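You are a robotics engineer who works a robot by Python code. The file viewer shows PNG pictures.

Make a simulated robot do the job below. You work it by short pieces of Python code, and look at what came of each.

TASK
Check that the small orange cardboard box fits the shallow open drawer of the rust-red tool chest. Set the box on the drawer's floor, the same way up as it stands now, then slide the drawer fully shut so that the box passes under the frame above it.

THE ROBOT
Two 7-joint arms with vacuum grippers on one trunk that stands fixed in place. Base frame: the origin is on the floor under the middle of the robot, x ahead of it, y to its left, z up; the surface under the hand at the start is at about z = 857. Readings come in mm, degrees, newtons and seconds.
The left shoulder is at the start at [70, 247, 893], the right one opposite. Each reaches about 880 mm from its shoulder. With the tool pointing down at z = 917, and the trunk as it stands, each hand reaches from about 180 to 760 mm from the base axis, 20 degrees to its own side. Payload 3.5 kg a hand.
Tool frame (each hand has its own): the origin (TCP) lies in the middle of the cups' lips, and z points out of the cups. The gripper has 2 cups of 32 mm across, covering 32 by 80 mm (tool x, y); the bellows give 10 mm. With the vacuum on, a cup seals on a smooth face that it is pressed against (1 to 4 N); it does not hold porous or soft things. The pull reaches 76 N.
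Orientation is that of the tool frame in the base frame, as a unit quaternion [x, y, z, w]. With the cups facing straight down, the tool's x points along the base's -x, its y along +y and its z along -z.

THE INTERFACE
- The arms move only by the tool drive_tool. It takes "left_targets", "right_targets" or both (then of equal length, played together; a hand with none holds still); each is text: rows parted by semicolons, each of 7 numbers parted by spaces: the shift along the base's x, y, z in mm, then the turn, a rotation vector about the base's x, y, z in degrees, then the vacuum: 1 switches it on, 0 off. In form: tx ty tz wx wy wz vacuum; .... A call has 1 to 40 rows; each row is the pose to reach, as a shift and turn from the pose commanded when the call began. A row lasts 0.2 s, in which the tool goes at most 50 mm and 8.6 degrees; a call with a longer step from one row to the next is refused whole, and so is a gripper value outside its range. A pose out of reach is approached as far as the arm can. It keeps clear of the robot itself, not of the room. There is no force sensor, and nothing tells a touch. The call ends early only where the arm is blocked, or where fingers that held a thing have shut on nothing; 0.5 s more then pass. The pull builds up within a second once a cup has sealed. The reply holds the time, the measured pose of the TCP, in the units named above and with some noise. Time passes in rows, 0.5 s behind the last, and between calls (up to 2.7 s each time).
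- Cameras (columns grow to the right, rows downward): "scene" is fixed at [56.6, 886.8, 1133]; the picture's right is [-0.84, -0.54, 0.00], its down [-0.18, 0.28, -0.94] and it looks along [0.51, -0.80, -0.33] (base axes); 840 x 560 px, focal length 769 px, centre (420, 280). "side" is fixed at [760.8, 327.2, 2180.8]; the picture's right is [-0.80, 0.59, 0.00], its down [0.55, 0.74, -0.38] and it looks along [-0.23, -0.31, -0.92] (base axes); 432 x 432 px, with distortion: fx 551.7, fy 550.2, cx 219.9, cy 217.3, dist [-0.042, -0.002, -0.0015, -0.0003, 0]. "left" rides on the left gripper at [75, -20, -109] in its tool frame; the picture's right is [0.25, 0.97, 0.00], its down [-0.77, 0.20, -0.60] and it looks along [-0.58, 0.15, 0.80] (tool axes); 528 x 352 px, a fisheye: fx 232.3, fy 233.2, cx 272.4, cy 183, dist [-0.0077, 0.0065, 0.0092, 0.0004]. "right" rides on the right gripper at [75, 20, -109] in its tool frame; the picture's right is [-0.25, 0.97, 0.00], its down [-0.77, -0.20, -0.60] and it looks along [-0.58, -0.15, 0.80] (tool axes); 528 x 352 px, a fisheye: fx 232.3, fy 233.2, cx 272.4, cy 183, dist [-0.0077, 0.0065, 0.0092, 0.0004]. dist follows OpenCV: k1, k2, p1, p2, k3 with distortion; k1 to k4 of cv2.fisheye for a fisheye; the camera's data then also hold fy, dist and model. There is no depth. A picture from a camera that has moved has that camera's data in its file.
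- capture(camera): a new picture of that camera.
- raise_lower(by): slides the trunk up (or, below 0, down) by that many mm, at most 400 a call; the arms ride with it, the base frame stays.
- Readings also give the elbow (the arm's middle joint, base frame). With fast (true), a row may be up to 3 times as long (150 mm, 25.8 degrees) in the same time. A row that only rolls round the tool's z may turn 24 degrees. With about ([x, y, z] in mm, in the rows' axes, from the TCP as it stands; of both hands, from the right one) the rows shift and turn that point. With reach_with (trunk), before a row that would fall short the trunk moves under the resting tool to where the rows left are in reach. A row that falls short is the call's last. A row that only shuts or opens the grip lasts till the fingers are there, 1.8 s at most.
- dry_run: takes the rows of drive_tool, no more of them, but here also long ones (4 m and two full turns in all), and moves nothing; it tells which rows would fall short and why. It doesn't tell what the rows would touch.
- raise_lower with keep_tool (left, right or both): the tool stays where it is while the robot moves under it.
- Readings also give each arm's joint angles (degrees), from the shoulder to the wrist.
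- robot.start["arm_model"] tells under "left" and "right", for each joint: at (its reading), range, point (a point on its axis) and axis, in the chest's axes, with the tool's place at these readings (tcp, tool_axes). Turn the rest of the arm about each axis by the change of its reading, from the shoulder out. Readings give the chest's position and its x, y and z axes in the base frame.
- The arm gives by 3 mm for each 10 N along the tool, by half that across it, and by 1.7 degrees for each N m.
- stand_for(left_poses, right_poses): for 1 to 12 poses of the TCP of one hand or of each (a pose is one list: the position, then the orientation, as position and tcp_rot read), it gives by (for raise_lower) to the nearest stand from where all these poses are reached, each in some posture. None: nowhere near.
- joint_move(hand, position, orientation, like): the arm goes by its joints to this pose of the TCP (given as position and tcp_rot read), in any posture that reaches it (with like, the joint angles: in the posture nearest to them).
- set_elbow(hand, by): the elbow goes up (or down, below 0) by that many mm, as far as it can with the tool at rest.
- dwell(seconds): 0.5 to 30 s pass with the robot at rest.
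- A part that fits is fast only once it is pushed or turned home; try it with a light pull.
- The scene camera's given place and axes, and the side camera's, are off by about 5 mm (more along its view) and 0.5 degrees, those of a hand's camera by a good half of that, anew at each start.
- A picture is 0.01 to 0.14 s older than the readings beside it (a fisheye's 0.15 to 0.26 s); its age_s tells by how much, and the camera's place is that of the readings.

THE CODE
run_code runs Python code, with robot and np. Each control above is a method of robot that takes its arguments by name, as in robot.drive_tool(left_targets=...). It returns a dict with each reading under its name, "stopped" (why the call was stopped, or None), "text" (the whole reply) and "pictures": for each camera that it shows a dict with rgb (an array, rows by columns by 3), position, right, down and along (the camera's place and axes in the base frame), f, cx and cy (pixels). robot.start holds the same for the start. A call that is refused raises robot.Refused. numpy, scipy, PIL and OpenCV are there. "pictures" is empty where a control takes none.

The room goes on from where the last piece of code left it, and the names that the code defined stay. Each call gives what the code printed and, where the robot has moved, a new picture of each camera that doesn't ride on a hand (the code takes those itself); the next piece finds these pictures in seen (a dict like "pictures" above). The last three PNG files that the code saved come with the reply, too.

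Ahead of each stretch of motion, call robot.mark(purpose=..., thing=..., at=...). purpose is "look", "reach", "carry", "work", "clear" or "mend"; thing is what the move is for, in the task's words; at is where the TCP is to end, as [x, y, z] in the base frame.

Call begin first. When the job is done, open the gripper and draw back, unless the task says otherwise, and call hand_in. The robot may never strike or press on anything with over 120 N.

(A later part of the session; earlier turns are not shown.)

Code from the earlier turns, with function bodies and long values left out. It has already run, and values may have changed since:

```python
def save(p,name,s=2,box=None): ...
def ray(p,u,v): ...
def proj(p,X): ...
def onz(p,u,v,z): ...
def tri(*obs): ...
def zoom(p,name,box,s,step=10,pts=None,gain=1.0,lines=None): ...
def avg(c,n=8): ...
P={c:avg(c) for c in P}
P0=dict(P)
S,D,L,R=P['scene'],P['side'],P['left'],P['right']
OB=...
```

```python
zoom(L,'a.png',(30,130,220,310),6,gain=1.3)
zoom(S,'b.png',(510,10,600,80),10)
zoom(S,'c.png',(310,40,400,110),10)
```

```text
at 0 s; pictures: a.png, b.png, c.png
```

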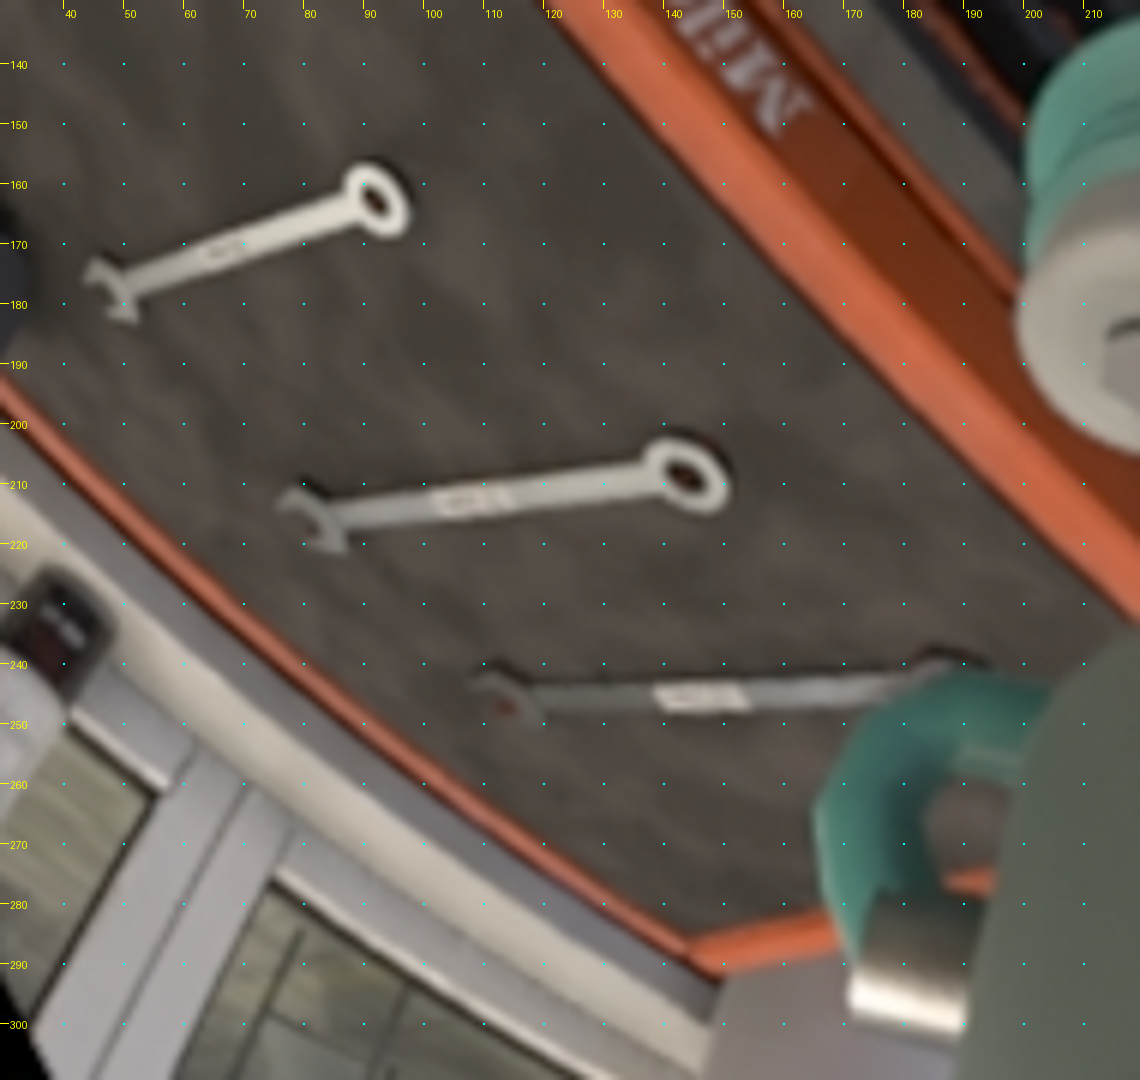

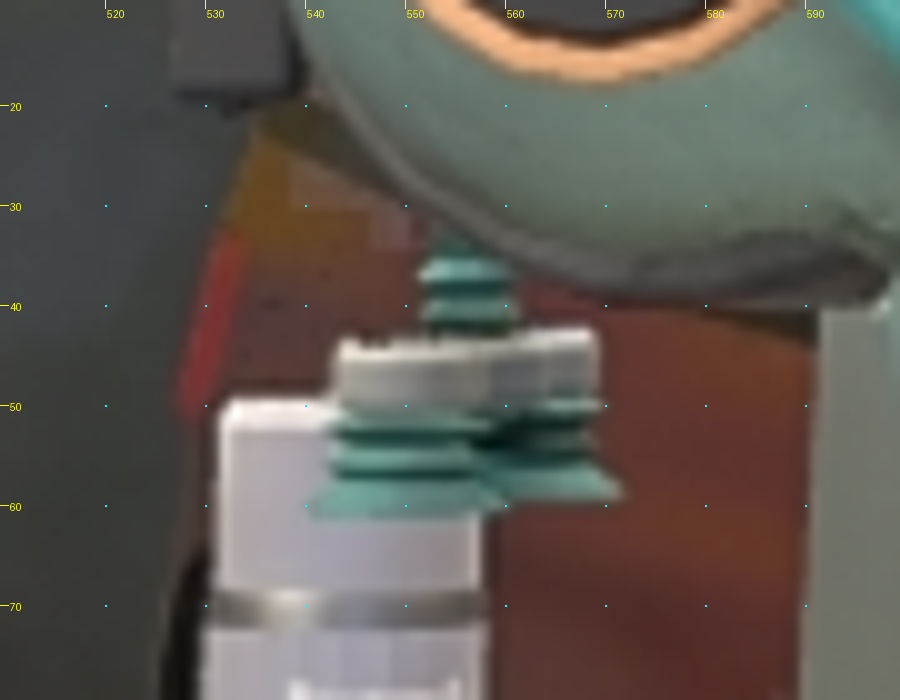

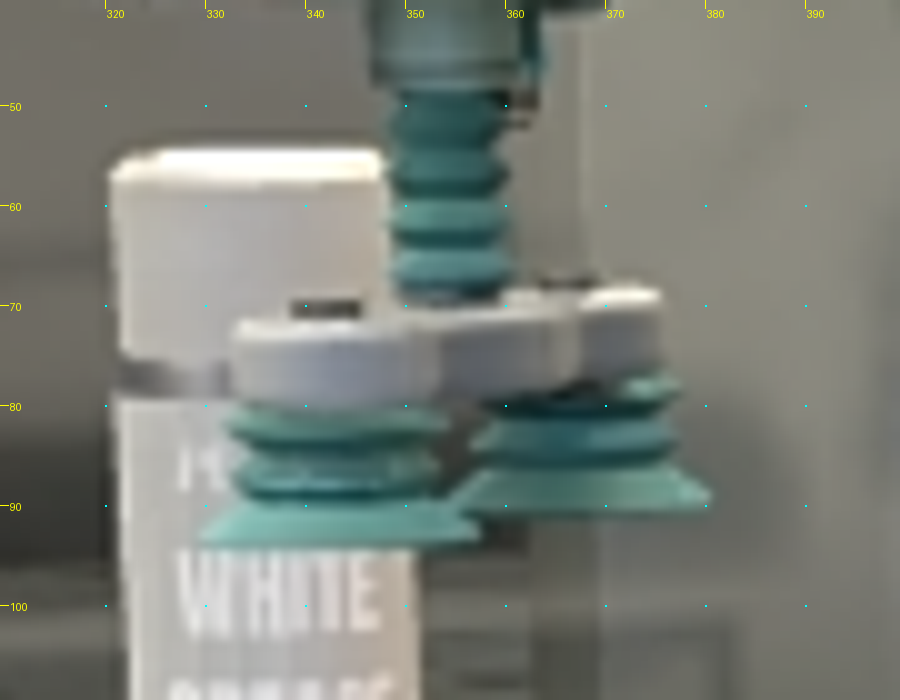

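```python
from scipy.optimize import least_squares
from scipy.spatial.transform import Rotation as Rot
OB.update({
't1':dict(scene=(392.7,412.7),side=(176.5,327),left=(215.5,66),right=(381.5,84.2)),
't2':dict(scene=(328.3,423.3),side=(172.7,362),left=(238.8,95),right=(404.5,102)),
't3':dict(scene=(259,436),side=(169.8,400),left=(262.8,123),right=(424.8,118.3)),
't4':dict(scene=(187.3,447),left=(281.5,150),right=(440.3,133.7)),
'h1':dict(side=(196,330.3),left=(234.3,53.8),right=(393.2,69.5)),
'h2':dict(side=(190.2,365.3),left=(255.3,85.8),right=(414.5,90.3)),
'h3':dict(side=(185.7,402.7),left=(276.5,115.7),right=(432.7,108.5)),
'e1':dict(side=(232.5,335.7),left=(271.8,32),right=(414.2,41.7)),
'e2':dict(side=(223.3,371),left=(288,68.7),right=(432.3,67.5)),
'e3':dict(side=(214.8,406.7),left=(303.3,102),right=(447.3,89.5)),
'r1':dict(scene=(375.5,183),side=(87.6,281.8),left=(92,162.9),right=(376.8,205.2)),
'r2':dict(scene=(296.2,189),side=(81,336.7),left=(143.7,208.7),right=(416.7,221.6)),
'r3':dict(scene=(219.3,194.5),side=(71.8,389.7),right=(440.4,233.6)),
'l1':dict(scene=(384.4,172.2),side=(57.2,265.2),left=(66.5,171)),
'l2':dict(scene=(312.6,175.8),side=(43.6,315.4),left=(108,212.8)),
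'l3':dict(scene=(243.7,179.5),side=(30.5,364.7),left=(146.3,245.7)),
'fL':dict(scene=(143.7,482.5),left=(349.8,142.5),right=(487,108.3)),
'fR':dict(scene=(665,412),side=(263.2,221.5)),
'hL':dict(scene=(153.3,499.5),left=(357.5,132.3),right=(490.3,98.5)),
'hR':dict(scene=(668,427.5),side=(272.5,228)),
'mat':dict(scene=(583,187),side=(153.7,170.3),right=(248,54.7)),
})
KN=[('scene',(622.3,149.3,1048.6),(343.4,93.3)),('scene',(622.3,101.3,1048.6),(367.3,89.8)),
('scene',(550.5,-291.2,1061.7),(550.2,60.7)),('scene',(550.5,-339.2,1061.7),(562.5,58.8)),
('side',(550.5,-291.2,1061.7),(136.2,153.7)),('side',(622.3,149.3,1048.6),(225.3,325.7))]
cams=['scene','side','left','right'];names=list(OB)
def adj(p,x):
    q=dict(p);Rm=Rot.from_rotvec(np.radians(x[3:6]));q['position']=p['position']+x[:3]
    for k in ['right','down','along']: q[k]=Rm.apply(p[k])
    return q
X0=np.array([tri(*[(P0[c],*uv) for c,uv in OB[k].items()])[0] for k in names])
def res(x):
    C={c:adj(P0[c],x[6*i:6*i+6]) for i,c in enumerate(cams)};X=x[24:].reshape(-1,3);r=[]
    for i,c in enumerate(cams):
        s=(5,.4) if i<2 else (2.5,.25)
        r+=list(x[6*i:6*i+3]/s[0])+list(x[6*i+3:6*i+6]/s[1])
    for k,Xk in zip(names,X):
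        for c,uv in OB[k].items(): r+=list((proj(C[c],Xk)-uv)/.5)
    for c,Xk,uv in KN: r+=list((proj(C[c],Xk)-uv)/.6)
    return np.array(r)
sol=least_squares(res,np.r_[np.zeros(24),X0.ravel()],loss='soft_l1')
print(sol.x[:24].reshape(4,6).round(2),np.sqrt(np.mean(sol.fun**2)),sol.fun[-12:].round(1))
C={c:adj(P0[c],sol.x[6*i:6*i+6]) for i,c in enumerate(cams)}
X=dict(zip(names,sol.x[24:].reshape(-1,3)))
for k in names: print(k,X[k].round(1),[(proj(C[c],X[k])-uv).round(1).tolist() for c,uv in OB[k].items()])
```

```text
[[ 2.38 -7.2   6.88  0.31 -0.49 -0.37]
 [ 3.35  1.43  3.18 -0.15 -0.11 -0.2 ]
 [ 4.85  0.1  -3.88  0.06 -0.26  0.03]
 [ 3.88  0.12  1.23  0.26 -0.02  0.23]] 0.44520307320245084 [-0.2 -0.1  0.1 -0.4  0.5  0.1 -0.5  0.4 -0.5  0.8 -0.5 -0. ]
A [ 592.4 -277.8  926.6] [[-0.0, 0.1], [0.1, -0.1], [0.0, 0.0]]
B [ 551.8 -368.2  926.2] [[-0.5, 0.1], [0.7, -0.4], [-0.1, 0.0]]
C [ 654.9 -306.9  926.8] [[0.1, -0.0], [-0.1, 0.2]]
D [ 611.9 -395.2  927.3] [[-0.1, 0.0], [0.1, -0.2]]
A1 [ 590.8 -277.4  858.9] [[-0.6, 0.0], [0.3, -0.5], [-0.1, -0.1]]
B1 [ 550.3 -366.9  858.4] [[0.2, 0.0], [0.1, 0.1]]
C1 [ 653.9 -306.   858.5] [[0.0, -0.0], [-0.0, 0.0]]
t1 [677.6 -16.1 533.2] [[0.1, 0.1], [-0.2, -0.0], [-0.0, 0.0], [0.3, 0.0]]
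t2 [745.6  62.3 532.5] [[0.2, 0.1], [-0.1, 0.0], [0.1, 0.0], [0.1, 0.2]]
t3 [813.1 145.8 531.9] [[0.1, 0.0], [0.1, 0.0], [-0.1, 0.3], [0.0, -0.1]]
t4 [884.4 222.8 531. ] [[-0.1, -0.1], [0.2, -0.1], [-0.4, -0.0]]
h1 [636.1  26.7 531.8] [[-0.2, -0.0], [0.0, 0.2], [0.1, -0.3]]
h2 [709.8 100.3 532.3] [[-0.1, -0.1], [0.1, 0.0], [0.0, -0.1]]
h3 [781.2 178.3 530.8] [[-0.1, -0.1], [0.1, 0.1], [-0.0, -0.2]]
e1 [557.7 105.6 533.3] [[0.1, 0.0], [-0.1, 0.0], [-0.0, 0.1]]
e2 [641.6 171.5 531.7] [[-0.0, 0.0], [0.0, -0.1], [-0.0, 0.2]]
e3 [720.2 237.8 532.7] [[0.3, 0.1], [-0.1, -0.1], [-0.0, 0.3]]
r1 [ 808.  -170.3  862.6] [[0.1, -0.1], [-0.1, 0.3], [-0.0, -0.2], [-0.0, 0.0]]
r2 [891.9 -63.4 863.8] [[-0.0, -0.1], [-0.1, 0.0], [-0.0, -0.1], [0.0, -0.1]]
r3 [972.9  29.1 863.9] [[-0.1, -0.0], [0.1, -0.1], [-0.1, -0.0]]
l1 [ 846.7 -253.7  862.5] [[0.2, -0.1], [-0.1, 0.0], [0.2, 0.1]]
l2 [ 938.4 -162.1  863. ] [[0.1, 0.0], [-0.0, 0.0], [0.1, 0.1]]
l3 [1022.9  -77.3  863.4] [[0.1, -0.0], [0.0, 0.2], [-0.1, -0.0]]
fL [772.2 382.6 601.4] [[-0.2, -0.0], [-0.5, -0.3], [0.4, -0.2]]
fR [ 278.9 -109.1  604.6] [[0.1, -0.0], [-0.1, 0.2]]
hL [739.5 395.8 596.9] [[0.1, 0.0], [0.1, 0.3], [-0.0, -0.0]]
hR [266.  -77.3 599.5] [[-0.1, 0.0], [0.1, -0.3]]
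mat [ 500.1 -333.5  857.5] [[0.1, 0.0], [0.1, -0.0], [0.0, 0.1]]
at 0 s; pictures: none, as the robot has not moved
```

```python
d=X['fL']-X['fR'];d[2]=0;U=d/np.linalg.norm(d);W=np.array([-U[1],U[0],0]);Z=np.array([0,0,1.])
print(U,W,np.degrees(np.arctan2(U[1],U[0])))
ch=lambda x:np.array([x@U,x@W,x[2]]).round(1)
for k in ['A','B','C','D','t1','e1','t4','fL','fR','hL','hR','mat']: print(k,ch(X[k]))
def onp(p,uv,n,c):
    o,d=ray(p,*uv);return o+d*(c-o@n)/(d@n)
S,D,L,R=[C[c] for c in cams]
uR=X['fR']@U;uL=X['fL']@U
for n,uv,u in [('3rd botR',(579,330.5),uR),('3rd botL',(161,375.5),uL),('3rd topR',(582,297),uR),('3rd topL',(156.5,337),uL),('front botR',(663,466),uR),('front botL',(151,543),uL),('front top R outer',(668.3,416.5),uR),('front topL outer',(142,488),uL),('front top R inner',(662.5,410),uR),('front topL inner',(144,480),uL),
 ('hand botL',(155,512.3),X['hL']@U),('hand botR',(667,439),X['hR']@U),('h3 topL',(166,346.5),X['hL']@U),('h3 botL',(167.5,357.3),X['hL']@U),('h3 topR',(579.5,305.3),X['hR']@U),('h3 botR',(578.5,314.5),X['hR']@U)]:
    print(n,ch(onp(S,uv,U,u)))
print('floor edges')
for uv in [(578,383.5),(609,415.5),(541,343)]: print(ch(onz(S,*uv,526)))
for uv in [(178,430),(173,473),(183,383)]: print(ch(onz(S,*uv,526)))
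for uv in [(182,224),(257,234)]: print(ch(onz(D,*uv,526)))
for uv in [(470.5,100.5),(430.5,149),(430,44.5),(390,5)]: print(ch(onz(R,*uv,526)))
for uv in [(337.5,128.5),(270,161.5)]: print(ch(onz(L,*uv,526)))
print('wall top')
for uv in [(575,341),(648,411)]: print(ch(onz(S,*uv,592)))
for uv in [(176,215),(259,226.5)]: print(ch(onz(D,*uv,592)))
print('hammer',ch(onz(S,451,393.5,526)),ch(onz(S,278,406,528)))
print('top front edge', [ch(onz(D,*uv,855)) for uv in [(162,171),(153,229),(120,385)]])
```

```text
[0.70824066 0.70597108 0.        ] [-0.70597108  0.70824066  0.        ] 44.90804955277934
A [ 223.5 -615.   926.6]
B [ 130.8 -650.3  926.2]
C [ 247.2 -679.7  926.8]
D [ 154.4 -711.8  927.3]
t1 [ 468.5 -489.7  533.2]
e1 [ 469.6 -318.9  533.3]
t4 [ 783.7 -466.5  531. ]
fL [ 817.  -274.2  601.4]
fR [ 120.5 -274.2  604.6]
hL [ 803.2 -241.8  596.9]
hR [ 133.8 -242.5  599.5]
mat [ 118.7 -589.2  857.5]
3rd botR [ 120.5 -566.5  607.4]
3rd botL [ 817.  -540.2  617. ]
3rd topR [ 120.5 -563.1  671.2]
3rd topL [ 817.  -547.4  677.9]
front botR [ 120.5 -264.9  522.9]
front botL [ 817.  -263.5  521.1]
front top R outer [ 120.5 -265.2  602.4]
front topL outer [ 817.  -259.6  603.4]
front top R inner [ 120.5 -281.3  604. ]
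front topL inner [ 817.  -279.6  601.5]
hand botL [ 803.2 -240.2  580.3]
hand botR [ 133.8 -241.7  582.3]
h3 topL [ 803.2 -531.   667.9]
h3 botL [ 803.2 -532.   649.7]
h3 topR [ 133.8 -542.6  664.9]
h3 botR [ 133.8 -544.3  647.5]
floor edges
[ 135.1 -526.2  526. ]
[ 133. -411.  526.]
[ 134.2 -702.8  526. ]
[ 801.4 -530.   526. ]
[ 800.5 -408.5  526. ]
[ 803.6 -695.1  526. ]
[ 134.2 -531.4  526. ]
[ 133.2 -286.9  526. ]
[ 804.9 -285.5  526. ]
[ 804.3 -533.3  526. ]
[ 522.3 -281.7  526. ]
[ 347.4 -285.6  526. ]
[ 803.3 -285.2  526. ]
[ 804.5 -520.5  526. ]
wall top
[ 130.7 -558.2  592. ]
[ 130.  -302.9  592. ]
[ 132.4 -546.4  592. ]
[ 133.  -284.6  592. ]
hammer [ 357.9 -543.8  526. ] [ 645.7 -566.7  528. ]
top front edge [array([ 116.4, -567.3,  855. ]), array([ 285.8, -558.7,  855. ]), array([ 681.7, -559.9,  855. ])]
at 0 s; pictures: none, as the robot has not moved
```

```python
from scipy.interpolate import CubicSpline,BSpline
bw=lambda u,w,z:u*U+w*W+z*Z
Rdown=Rot.from_quat([0,1,0,0])
def yaw(a): return Rot.from_euler('z',a,degrees=True)*Rdown
cmd={'left':[np.array([622.3,125.3,1048.6]),Rdown],'right':[np.array([550.5,-315.2,1061.7]),Rdown]}
def rows(h,poses,base=None):
    p0,R0=base or cmd[h]
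    return '; '.join(' '.join('%.2f'%x for x in [*(p-p0),*np.degrees((Rr*R0.inv()).as_rotvec())])+' %d'%v for p,Rr,v in poses)
bc=np.mean([X[k] for k in 'ABCD'],0);e=(X['A']-X['B']+X['C']-X['D']);byaw=-np.degrees(np.arctan2(e[0],e[1]));print(bc,byaw)
place=bw(285,-400,594);print(place)
print(robot.dry_run(right_targets=rows('right',[(bc+[0,0,30],yaw(byaw),0),(bc,yaw(byaw),0),(bc+[0,0,50],yaw(byaw),0),(bw(270,-430,960),yaw(-40),0),(bw(285,-400,800),yaw(-45),0),(place,yaw(-45),0)]))['text'])
def pushR(t):
    # tool z along -W, tipped down by t deg; tool y along U
    z=-W*np.cos(np.radians(t))-Z*np.sin(np.radians(t));y=U;x=np.cross(y,z)
    return Rot.from_matrix(np.c_[x,y,z])
print(pushR(0).as_matrix().round(2))
for u in [350,420,469]:
  for t in [0,15]:
    print(u,t,robot.dry_run(left_targets=rows('left',[(bw(u,-220,750),pushR(35),0),(bw(u,-220,550),pushR(t),0),(bw(u,-400,550),pushR(t),0),(bw(u,-580,550),pushR(t),0)]))['text'])
zoom(S,'a.png',(290,0,420,110),8)
```

```text
[ 602.73311668 -337.00398038  926.70821086] -25.083919753089717
[484.23702036 -82.09450722 594.        ]
every row is in reach
[[ 0.    0.71  0.71]
 [ 0.    0.71 -0.71]
 [-1.    0.    0.  ]]
350 0 left hand would fall short: row 1, 2, 3 (row 1: joint 4 at its end (1 is at the shoulder); short by 60.0 mm and 11.0 degrees; another posture of the arm reaches the last pose; with reach_with the robot looks for a place from which the rows are in reach)
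350 15 left hand would fall short: row 1, 2, 3 (row 1: joint 4 at its end (1 is at the shoulder); short by 60.0 mm and 11.0 degrees; another posture of the arm reaches the last pose; with reach_with the robot looks for a place from which the rows are in reach)
420 0 every row is in reach
420 15 every row is in reach
469 0 every row is in reach
469 15 every row is in reach
at 0 s; pictures: scene, side, a.png
```

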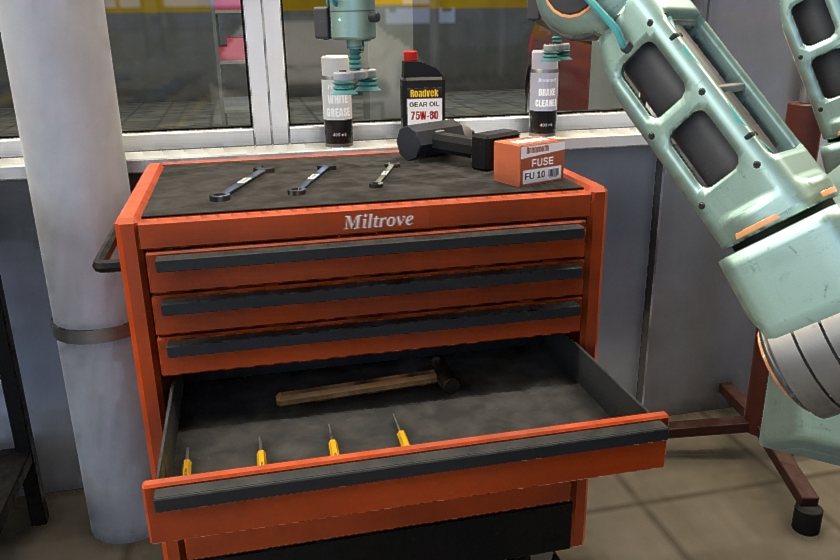

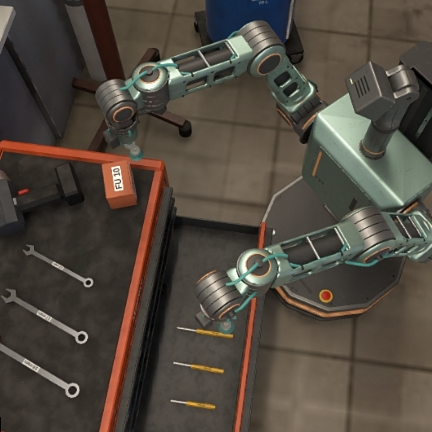

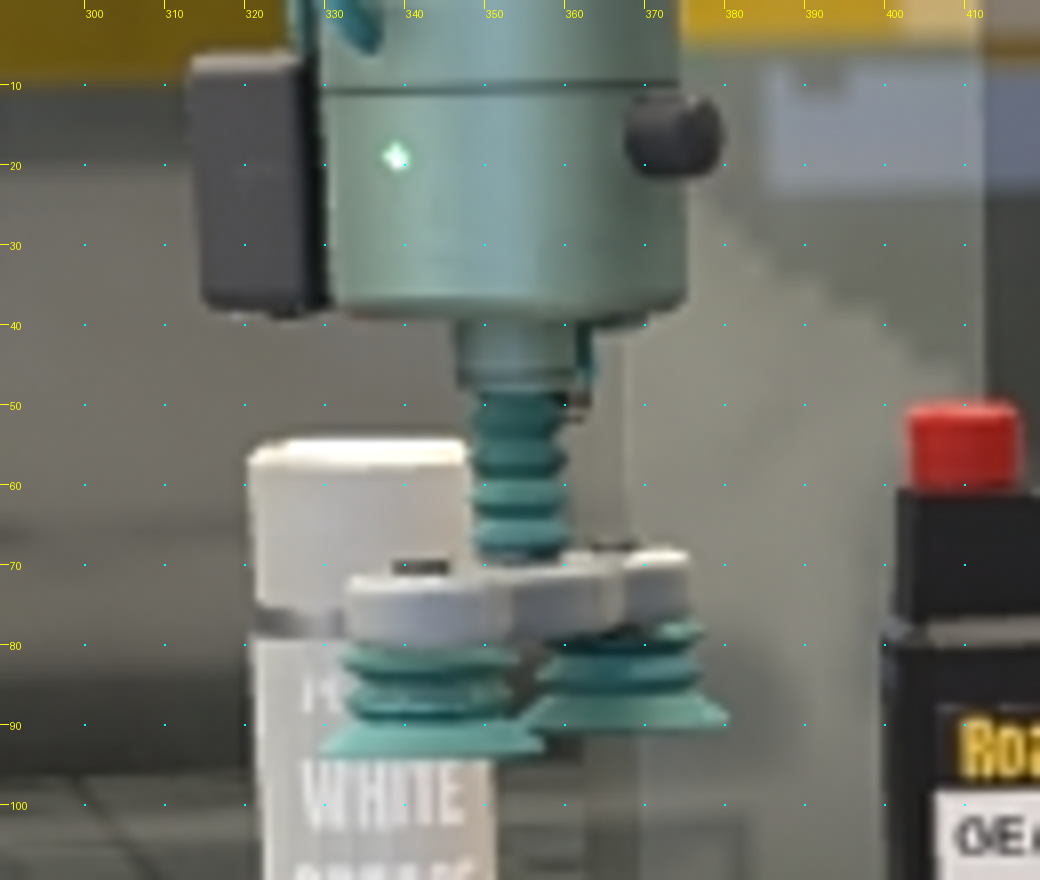

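```python
def path(ctrl,R0,R1,n,v,rot=(0,1),ease=True):
    ctrl=np.array(ctrl,float);m=len(ctrl);k=min(3,m-1)
    kn=np.r_[[0]*k,np.linspace(0,1,m-k+1),[1]*k];sp=BSpline(kn,ctrl,k)
    tt=np.linspace(0,1,800);pp=sp(tt);s=np.r_[0,np.cumsum(np.linalg.norm(np.diff(pp,axis=0),axis=1))]
    wv=np.minimum(1,np.minimum(np.arange(n)+1,n-np.arange(n))/3) if ease else np.ones(n)
    fr=np.cumsum(wv)/wv.sum();rv=(R1*R0.inv()).as_rotvec();out=[]
    for f in fr:
        p=sp(np.interp(f*s[-1],s,tt)) if s[-1]>1e-6 else ctrl[-1]
        g=np.clip((f-rot[0])/(rot[1]-rot[0]),0,1)
        out.append((p,Rot.from_rotvec(rv*g)*R0,v))
    return out
def go(left=None,right=None):
    kw={}
    if left: kw['left_targets']=rows('left',left)
    if right: kw['right_targets']=rows('right',right)
    r=robot.drive_tool(**kw)
    if left: cmd['left']=[left[-1][0],left[-1][1]]
    if right: cmd['right']=[right[-1][0],right[-1][1]]
    print(r['stopped']);print(r['text']);return r
# corrections of the cameras
corr={c:sol.x[6*i:6*i+6] for i,c in enumerate(cams)}
def cap(c,n=5):
    p=avg(c,n);x=corr[c]
    if c in('left','right'):
        M0=np.c_[P0[c]['right'],P0[c]['down'],P0[c]['along']];M=np.c_[p['right'],p['down'],p['along']];T=M@M0.T
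        x=np.r_[T@x[:3],T@x[3:]]
    return adj(p,x)
pre=bc+[0,0,25]
robot.mark(purpose='reach',thing='small orange cardboard box',at=(bc+[0,0,-4]).tolist())
r=go(right=path([cmd['right'][0],bc+[0,0,80],pre],Rdown,yaw(byaw),7,0))
R1=cap('right');S1=cap('scene')
ln=[(X['A'],X['B']),(X['B'],X['D']),(X['D'],X['C']),(X['C'],X['A'])]
zoom(R1,'a.png',(130,60,420,300),4,step=20,lines=ln)
zoom(S1,'b.png',(470,85,600,200),8,pts=[pre+yaw(byaw).apply([0,s,0]) for s in(-24,24)])
```

```text
None
time_s: 1.8
left_position: [622.5, 125.2, 1048.4]
left_tcp_rot: [0.001, 1.0, 0.0, 0.0]
left_joint angles: [143.7, -8.7, 9.4, 44.5, 9.1, -98.4, 3.7]
left_elbow: [303.8, 188.9, 1158.6]
right_position: [602.7, -336.4, 951.6]
right_tcp_rot: [0.216, 0.976, 0.002, -0.001]
right_joint angles: [149.7, 5.8, -4.0, 71.7, 13.2, -77.4, 5.7]
right_elbow: [276.2, -282.8, 1186.3]
right joints allow a turn about the tool's z of: [220.0, -250.0]
trunk travel left (down, up): [-389.0, 451.0]
chest position: [-0.0, -0.3, 893.3]
chest axes: [[1.0, 0.0, -0.0002], [0.0, 1.0, 0.0002], [0.0002, -0.0002, 1.0]]
at 2 s; pictures: scene, side, a.png, b.png
```

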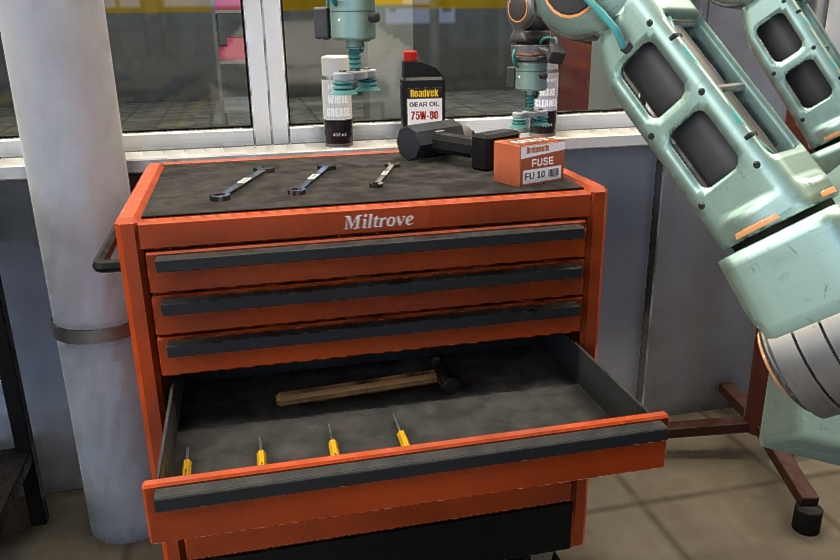

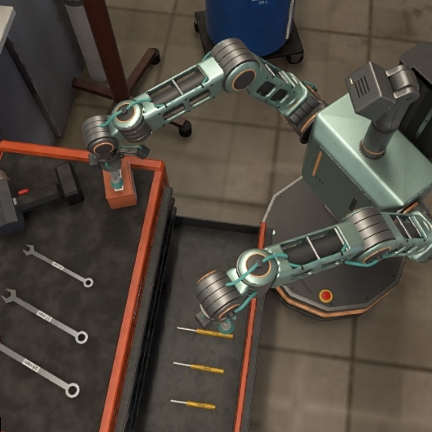

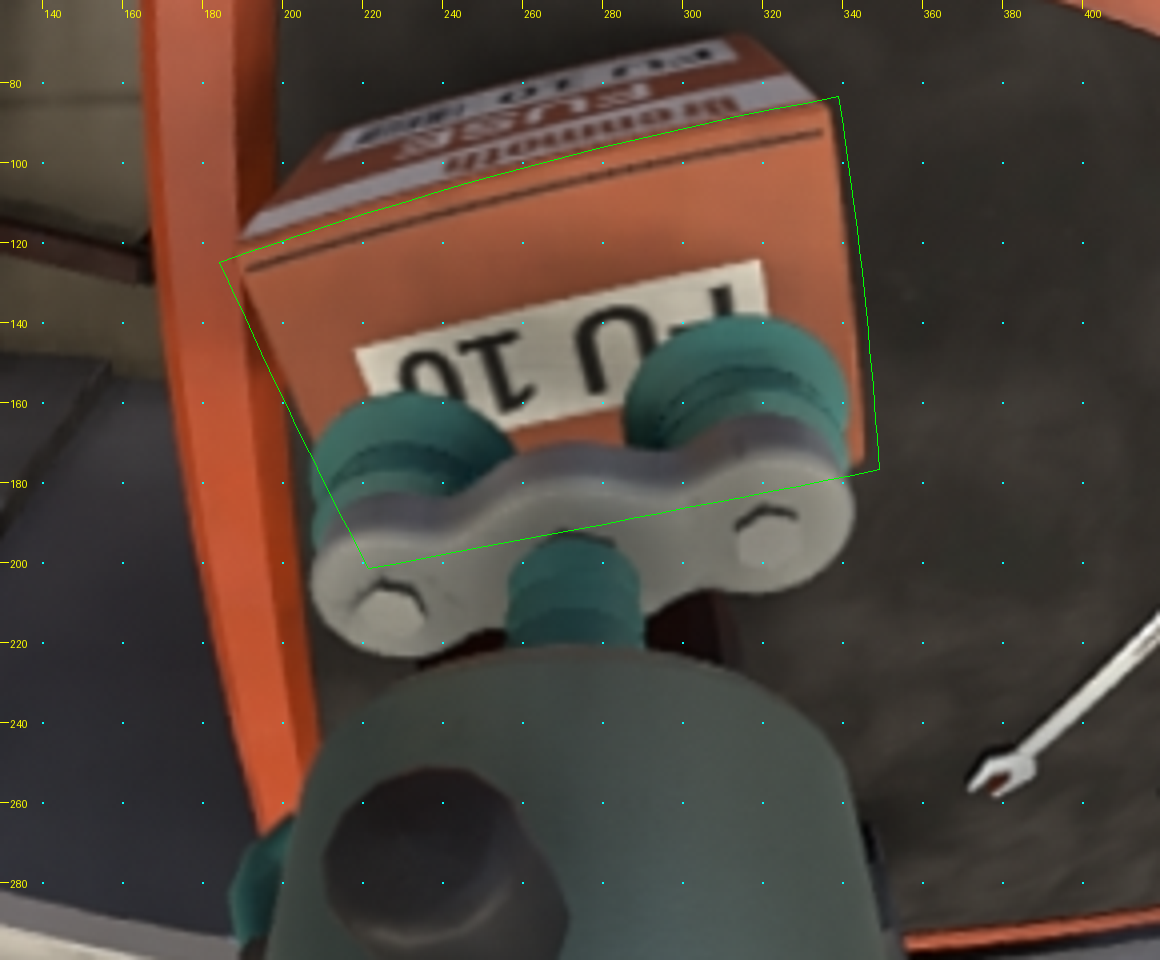

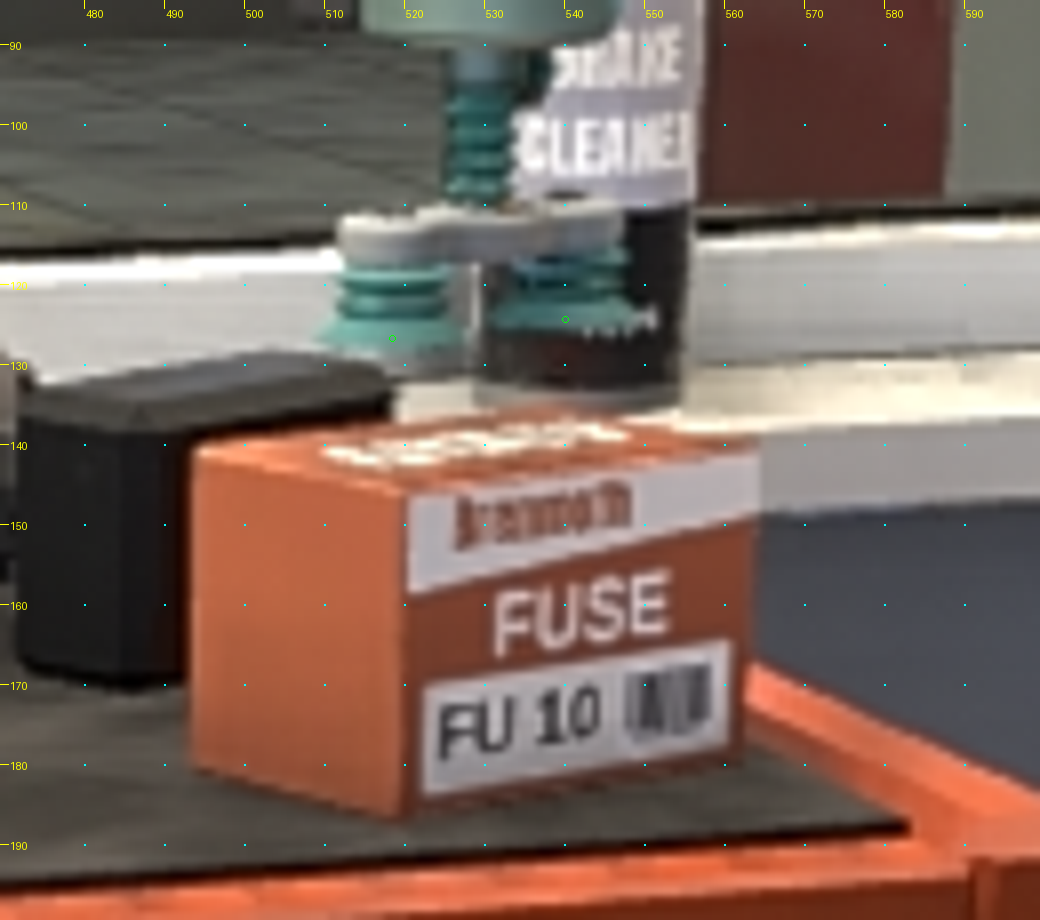

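```python
print(tri((R,312.3,127.5),(R1,336.5,85.5)),tri((R,226,114),(R1,187.5,122.5)))
print(tri((R,305,107.5),(R1,315.5,67.5)),tri((R,235,96),(R1,210.5,92)))
print(tri((S,519.7,146),(R1,336.5,85.5)),tri((S,564.5,140.3),(R1,187.5,122.5)),tri((S,493.5,140.5),(R1,346,174.5)))
print(R1['position'],R['position'])
```

```text
(array([ 593.2, -278.6,  924.6]), [array([-0.9,  0.1]), array([ 1.4, -0.8])]) (array([ 552.8, -369.1,  920.5]), [array([ 0.3, -0.6]), array([-0.1,  1.3])])
(array([ 593. , -278.3,  853.4]), [array([-1. ,  0.3]), array([ 1.2, -1. ])]) (array([ 550.7, -367.3,  853.2]), [array([ 0.4, -0.6]), array([-0.3,  1.1])])
(array([ 592.9, -279.6,  926.3]), [array([0.2, 0. ]), array([0.5, 0.4])]) (array([ 551. , -365.5,  926.6]), [array([-0.7,  0.1]), array([-1.6, -0.5])]) (array([ 654.1, -307.6,  925.8]), [array([0.7, 0.5]), array([1.6, 1.5])])
[ 545.66952848 -290.93197909 1059.91779119] [ 478.97958031 -296.68092797 1170.72812694]
at 2 s; pictures: none, as the robot has not moved
```

```python
g=np.array([bc[0],bc[1],921.]);Rg=yaw(byaw)
robot.mark(purpose='reach',thing='small orange cardboard box',at=g.tolist())
r=go(right=[(g+[0,0,18],Rg,0),(g+[0,0,8],Rg,0),(g+[0,0,3],Rg,0),(g,Rg,1),(g,Rg,1)])
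R2=cap('right');S2=cap('scene')
zoom(R2,'a.png',(130,60,420,300),4,step=20)
zoom(S2,'b.png',(470,85,600,200),8)
```

```text
None
time_s: 3.0
left_position: [622.0, 125.7, 1048.6]
left_tcp_rot: [0.001, 1.0, 0.0, 0.0]
left_joint angles: [143.7, -8.7, 9.4, 44.5, 9.1, -98.4, 3.7]
left_elbow: [303.8, 188.9, 1158.6]
right_position: [604.5, -337.5, 922.8]
right_tcp_rot: [0.216, 0.976, 0.001, -0.001]
right_joint angles: [148.8, 6.7, -3.3, 75.2, 13.2, -72.9, 6.0]
right_elbow: [281.3, -290.4, 1178.0]
right joints allow a turn about the tool's z of: [210.0, -250.0]
trunk travel left (down, up): [-389.0, 451.0]
chest position: [-0.4, 0.1, 893.3]
chest axes: [[1.0, 0.0, 0.0003], [0.0, 1.0, -0.0003], [-0.0003, 0.0003, 1.0]]
at 3 s; pictures: scene, side, a.png, b.png
```

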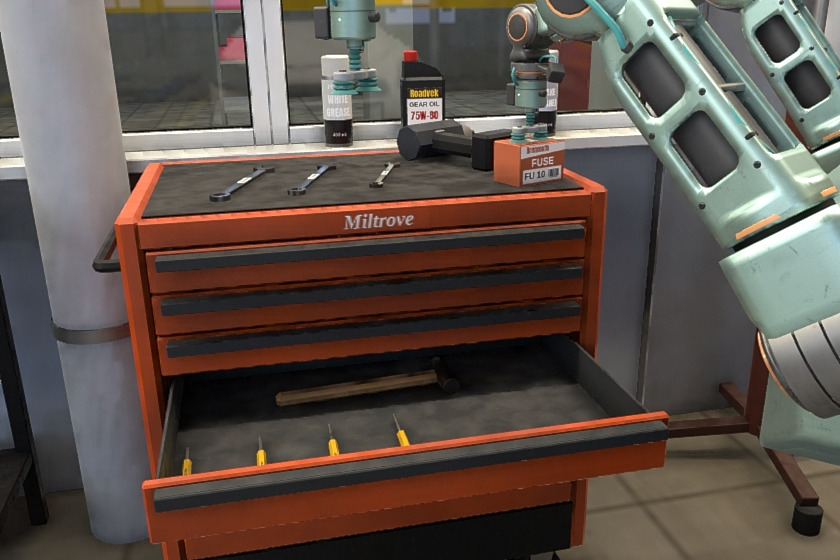

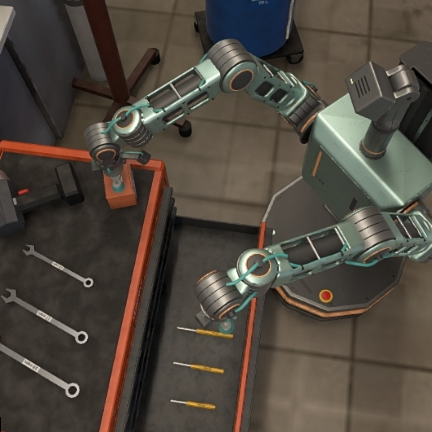

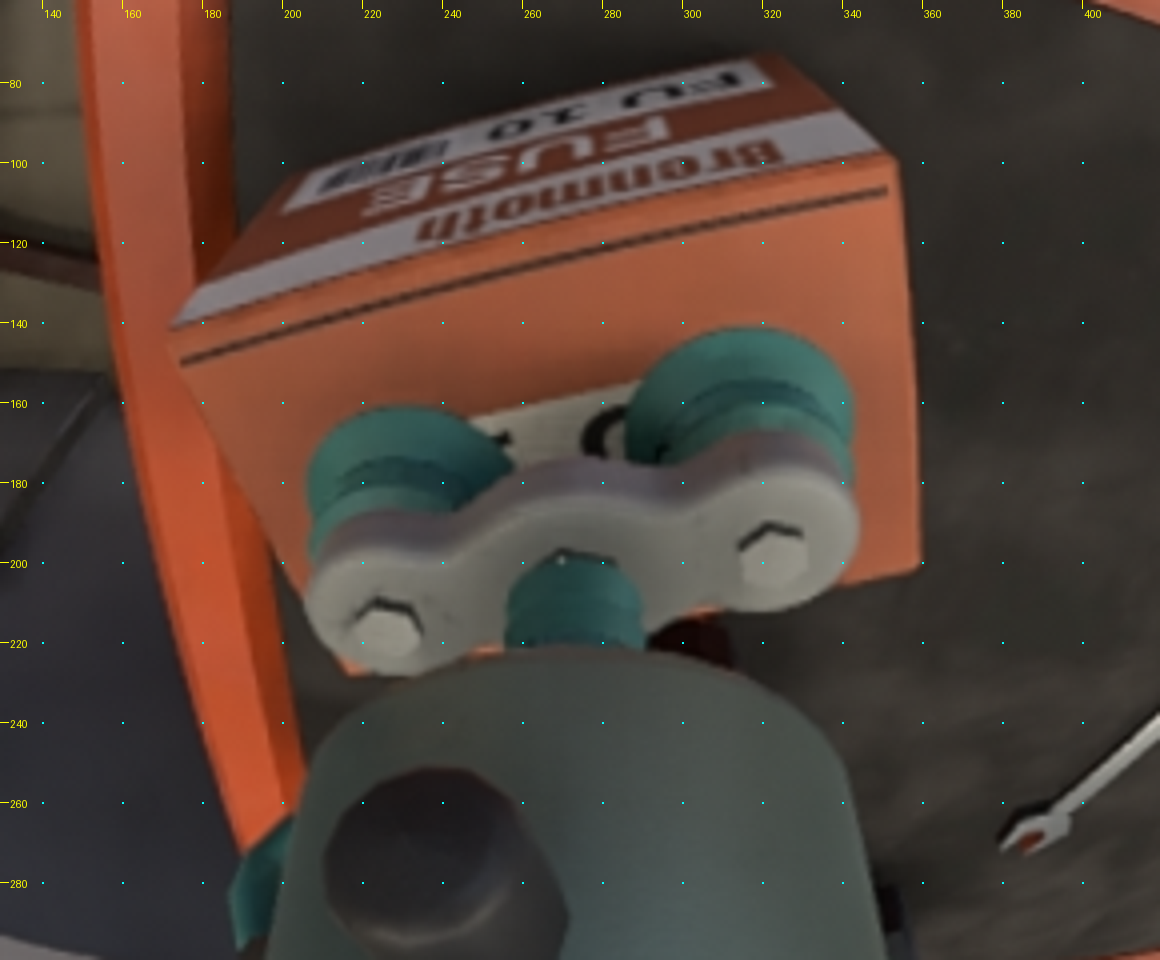

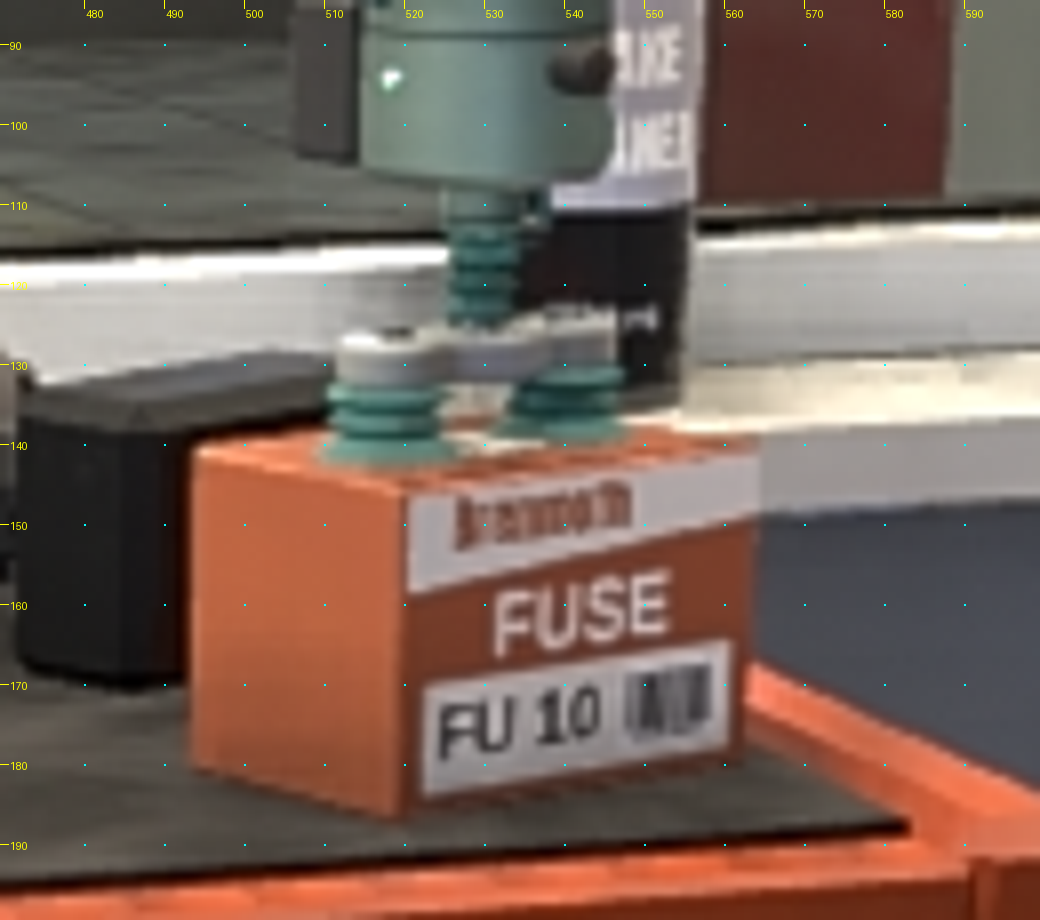

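```python
place=bw(285,-405,594)
robot.mark(purpose='carry',thing='small orange cardboard box',at=place.tolist())
up=g+[0,0,48]+10*W
r=go(right=[(g+[0,0,6],Rg,1),(g+[0,0,18],Rg,1),(g+[0,0,35]+3*W,Rg,1),(up,Rg,1)])
R3=cap('right');S3=cap('scene')
zoom(R3,'a.png',(130,60,420,300),3,step=20)
zoom(S3,'b.png',(470,65,620,200),6)
ayaw=np.degrees(np.arctan2(U[1],U[0]))-90
carry=path([up,bw(200,-610,990),bw(260,-460,990),bw(285,-405,950),bw(285,-405,820),place+[0,0,20]],Rg,yaw(ayaw),19,1,rot=(0,.55))
for p,_,_ in carry: print(ch(p))
print(robot.dry_run(right_targets=rows('right',carry))['text'])
```

```text
None
time_s: 4.3
left_position: [622.3, 125.6, 1048.5]
left_tcp_rot: [0.001, 1.0, 0.0, 0.0]
left_joint angles: [143.7, -8.7, 9.4, 44.5, 9.1, -98.4, 3.7]
left_elbow: [303.8, 188.9, 1158.6]
right_position: [595.6, -329.3, 970.0]
right_tcp_rot: [0.216, 0.976, 0.001, -0.001]
right_joint angles: [151.3, 5.0, -3.8, 71.4, 13.4, -79.4, 6.0]
right_elbow: [271.1, -280.9, 1191.9]
right joints allow a turn about the tool's z of: [220.0, -260.0]
trunk travel left (down, up): [-389.0, 451.0]
chest position: [-0.2, 0.0, 893.3]
chest axes: [[1.0, 0.0, 0.0], [0.0, 1.0, -0.0002], [0.0, 0.0002, 1.0]]
[ 191.8 -643.7  973.4]
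[ 198.4 -622.1  979.8]
[ 209.7 -589.3  985.1]
[ 222.  -556.4  987.2]
[ 234.9 -523.6  986.7]
[ 248.  -491.1  983.7]
[ 261.3 -459.2  977.1]
[ 273.3 -431.1  960.3]
[ 280.2 -415.6  929.9]
[ 282.9 -409.6  895.4]
[ 284.  -407.1  860.3]
[ 284.5 -406.   825.2]
[ 284.8 -405.5  790. ]
[ 284.9 -405.2  754.8]
[ 285.  -405.1  719.6]
[ 285.  -405.   684.4]
[ 285.  -405.   649.2]
[ 285.  -405.   625.7]
[ 285. -405.  614.]
every row is in reach
at 4 s; pictures: scene, side, a.png, b.png
```

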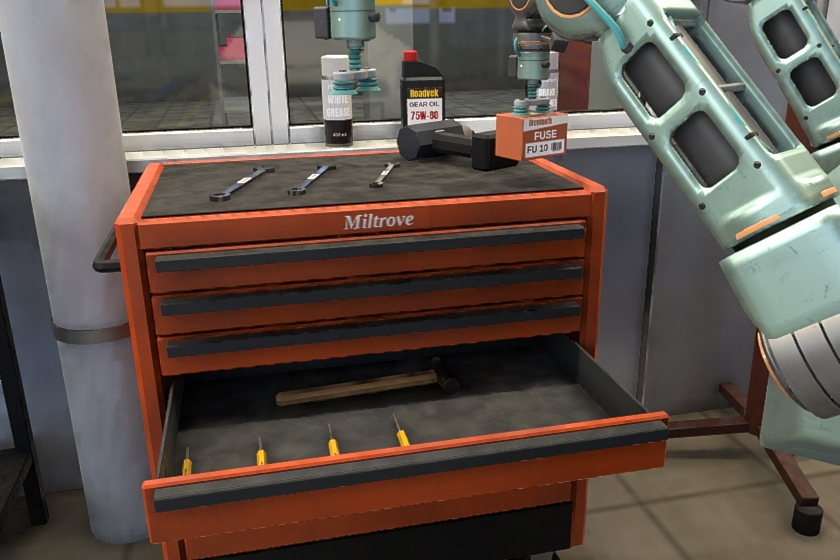

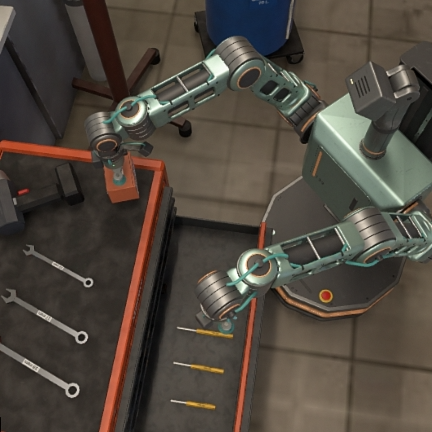

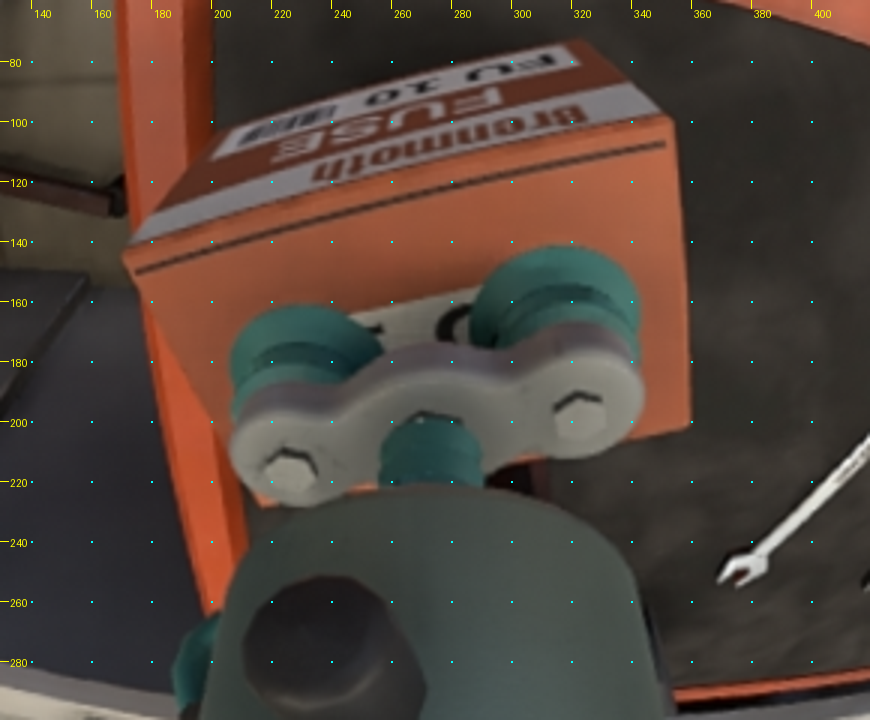

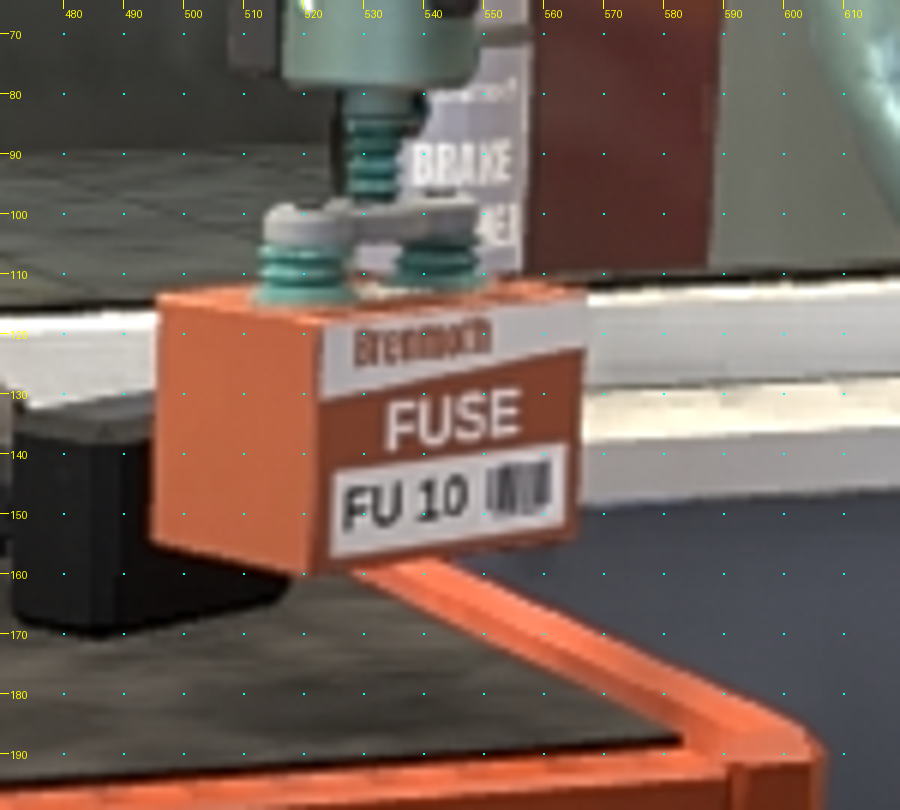

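```python
r=go(right=carry)
R4=cap('right');S4=cap('scene')
zoom(R4,'a.png',(0,0,528,352),2,step=40,gain=1.3)
zoom(S4,'b.png',(440,290,620,440),7,gain=1.5)
```

```text
None
time_s: 8.4
left_position: [622.4, 125.4, 1048.5]
left_tcp_rot: [0.001, 1.0, 0.0, 0.0]
left_joint angles: [143.7, -8.7, 9.4, 44.5, 9.1, -98.4, 3.7]
left_elbow: [303.8, 188.9, 1158.6]
right_position: [486.3, -86.0, 613.9]
right_tcp_rot: [0.383, 0.924, 0.001, 0.002]
right_joint angles: [127.0, -2.7, 29.7, 108.0, 23.5, -20.6, 57.2]
right_elbow: [373.9, -216.8, 1087.0]
right joints allow a turn about the tool's z of: [130.0, -130.0]
trunk travel left (down, up): [-389.0, 451.0]
chest position: [-0.1, -0.2, 893.3]
chest axes: [[1.0, 0.0, -0.0001], [0.0, 1.0, 0.0], [0.0001, 0.0, 1.0]]
at 8 s; pictures: scene, side, a.png, b.png
```

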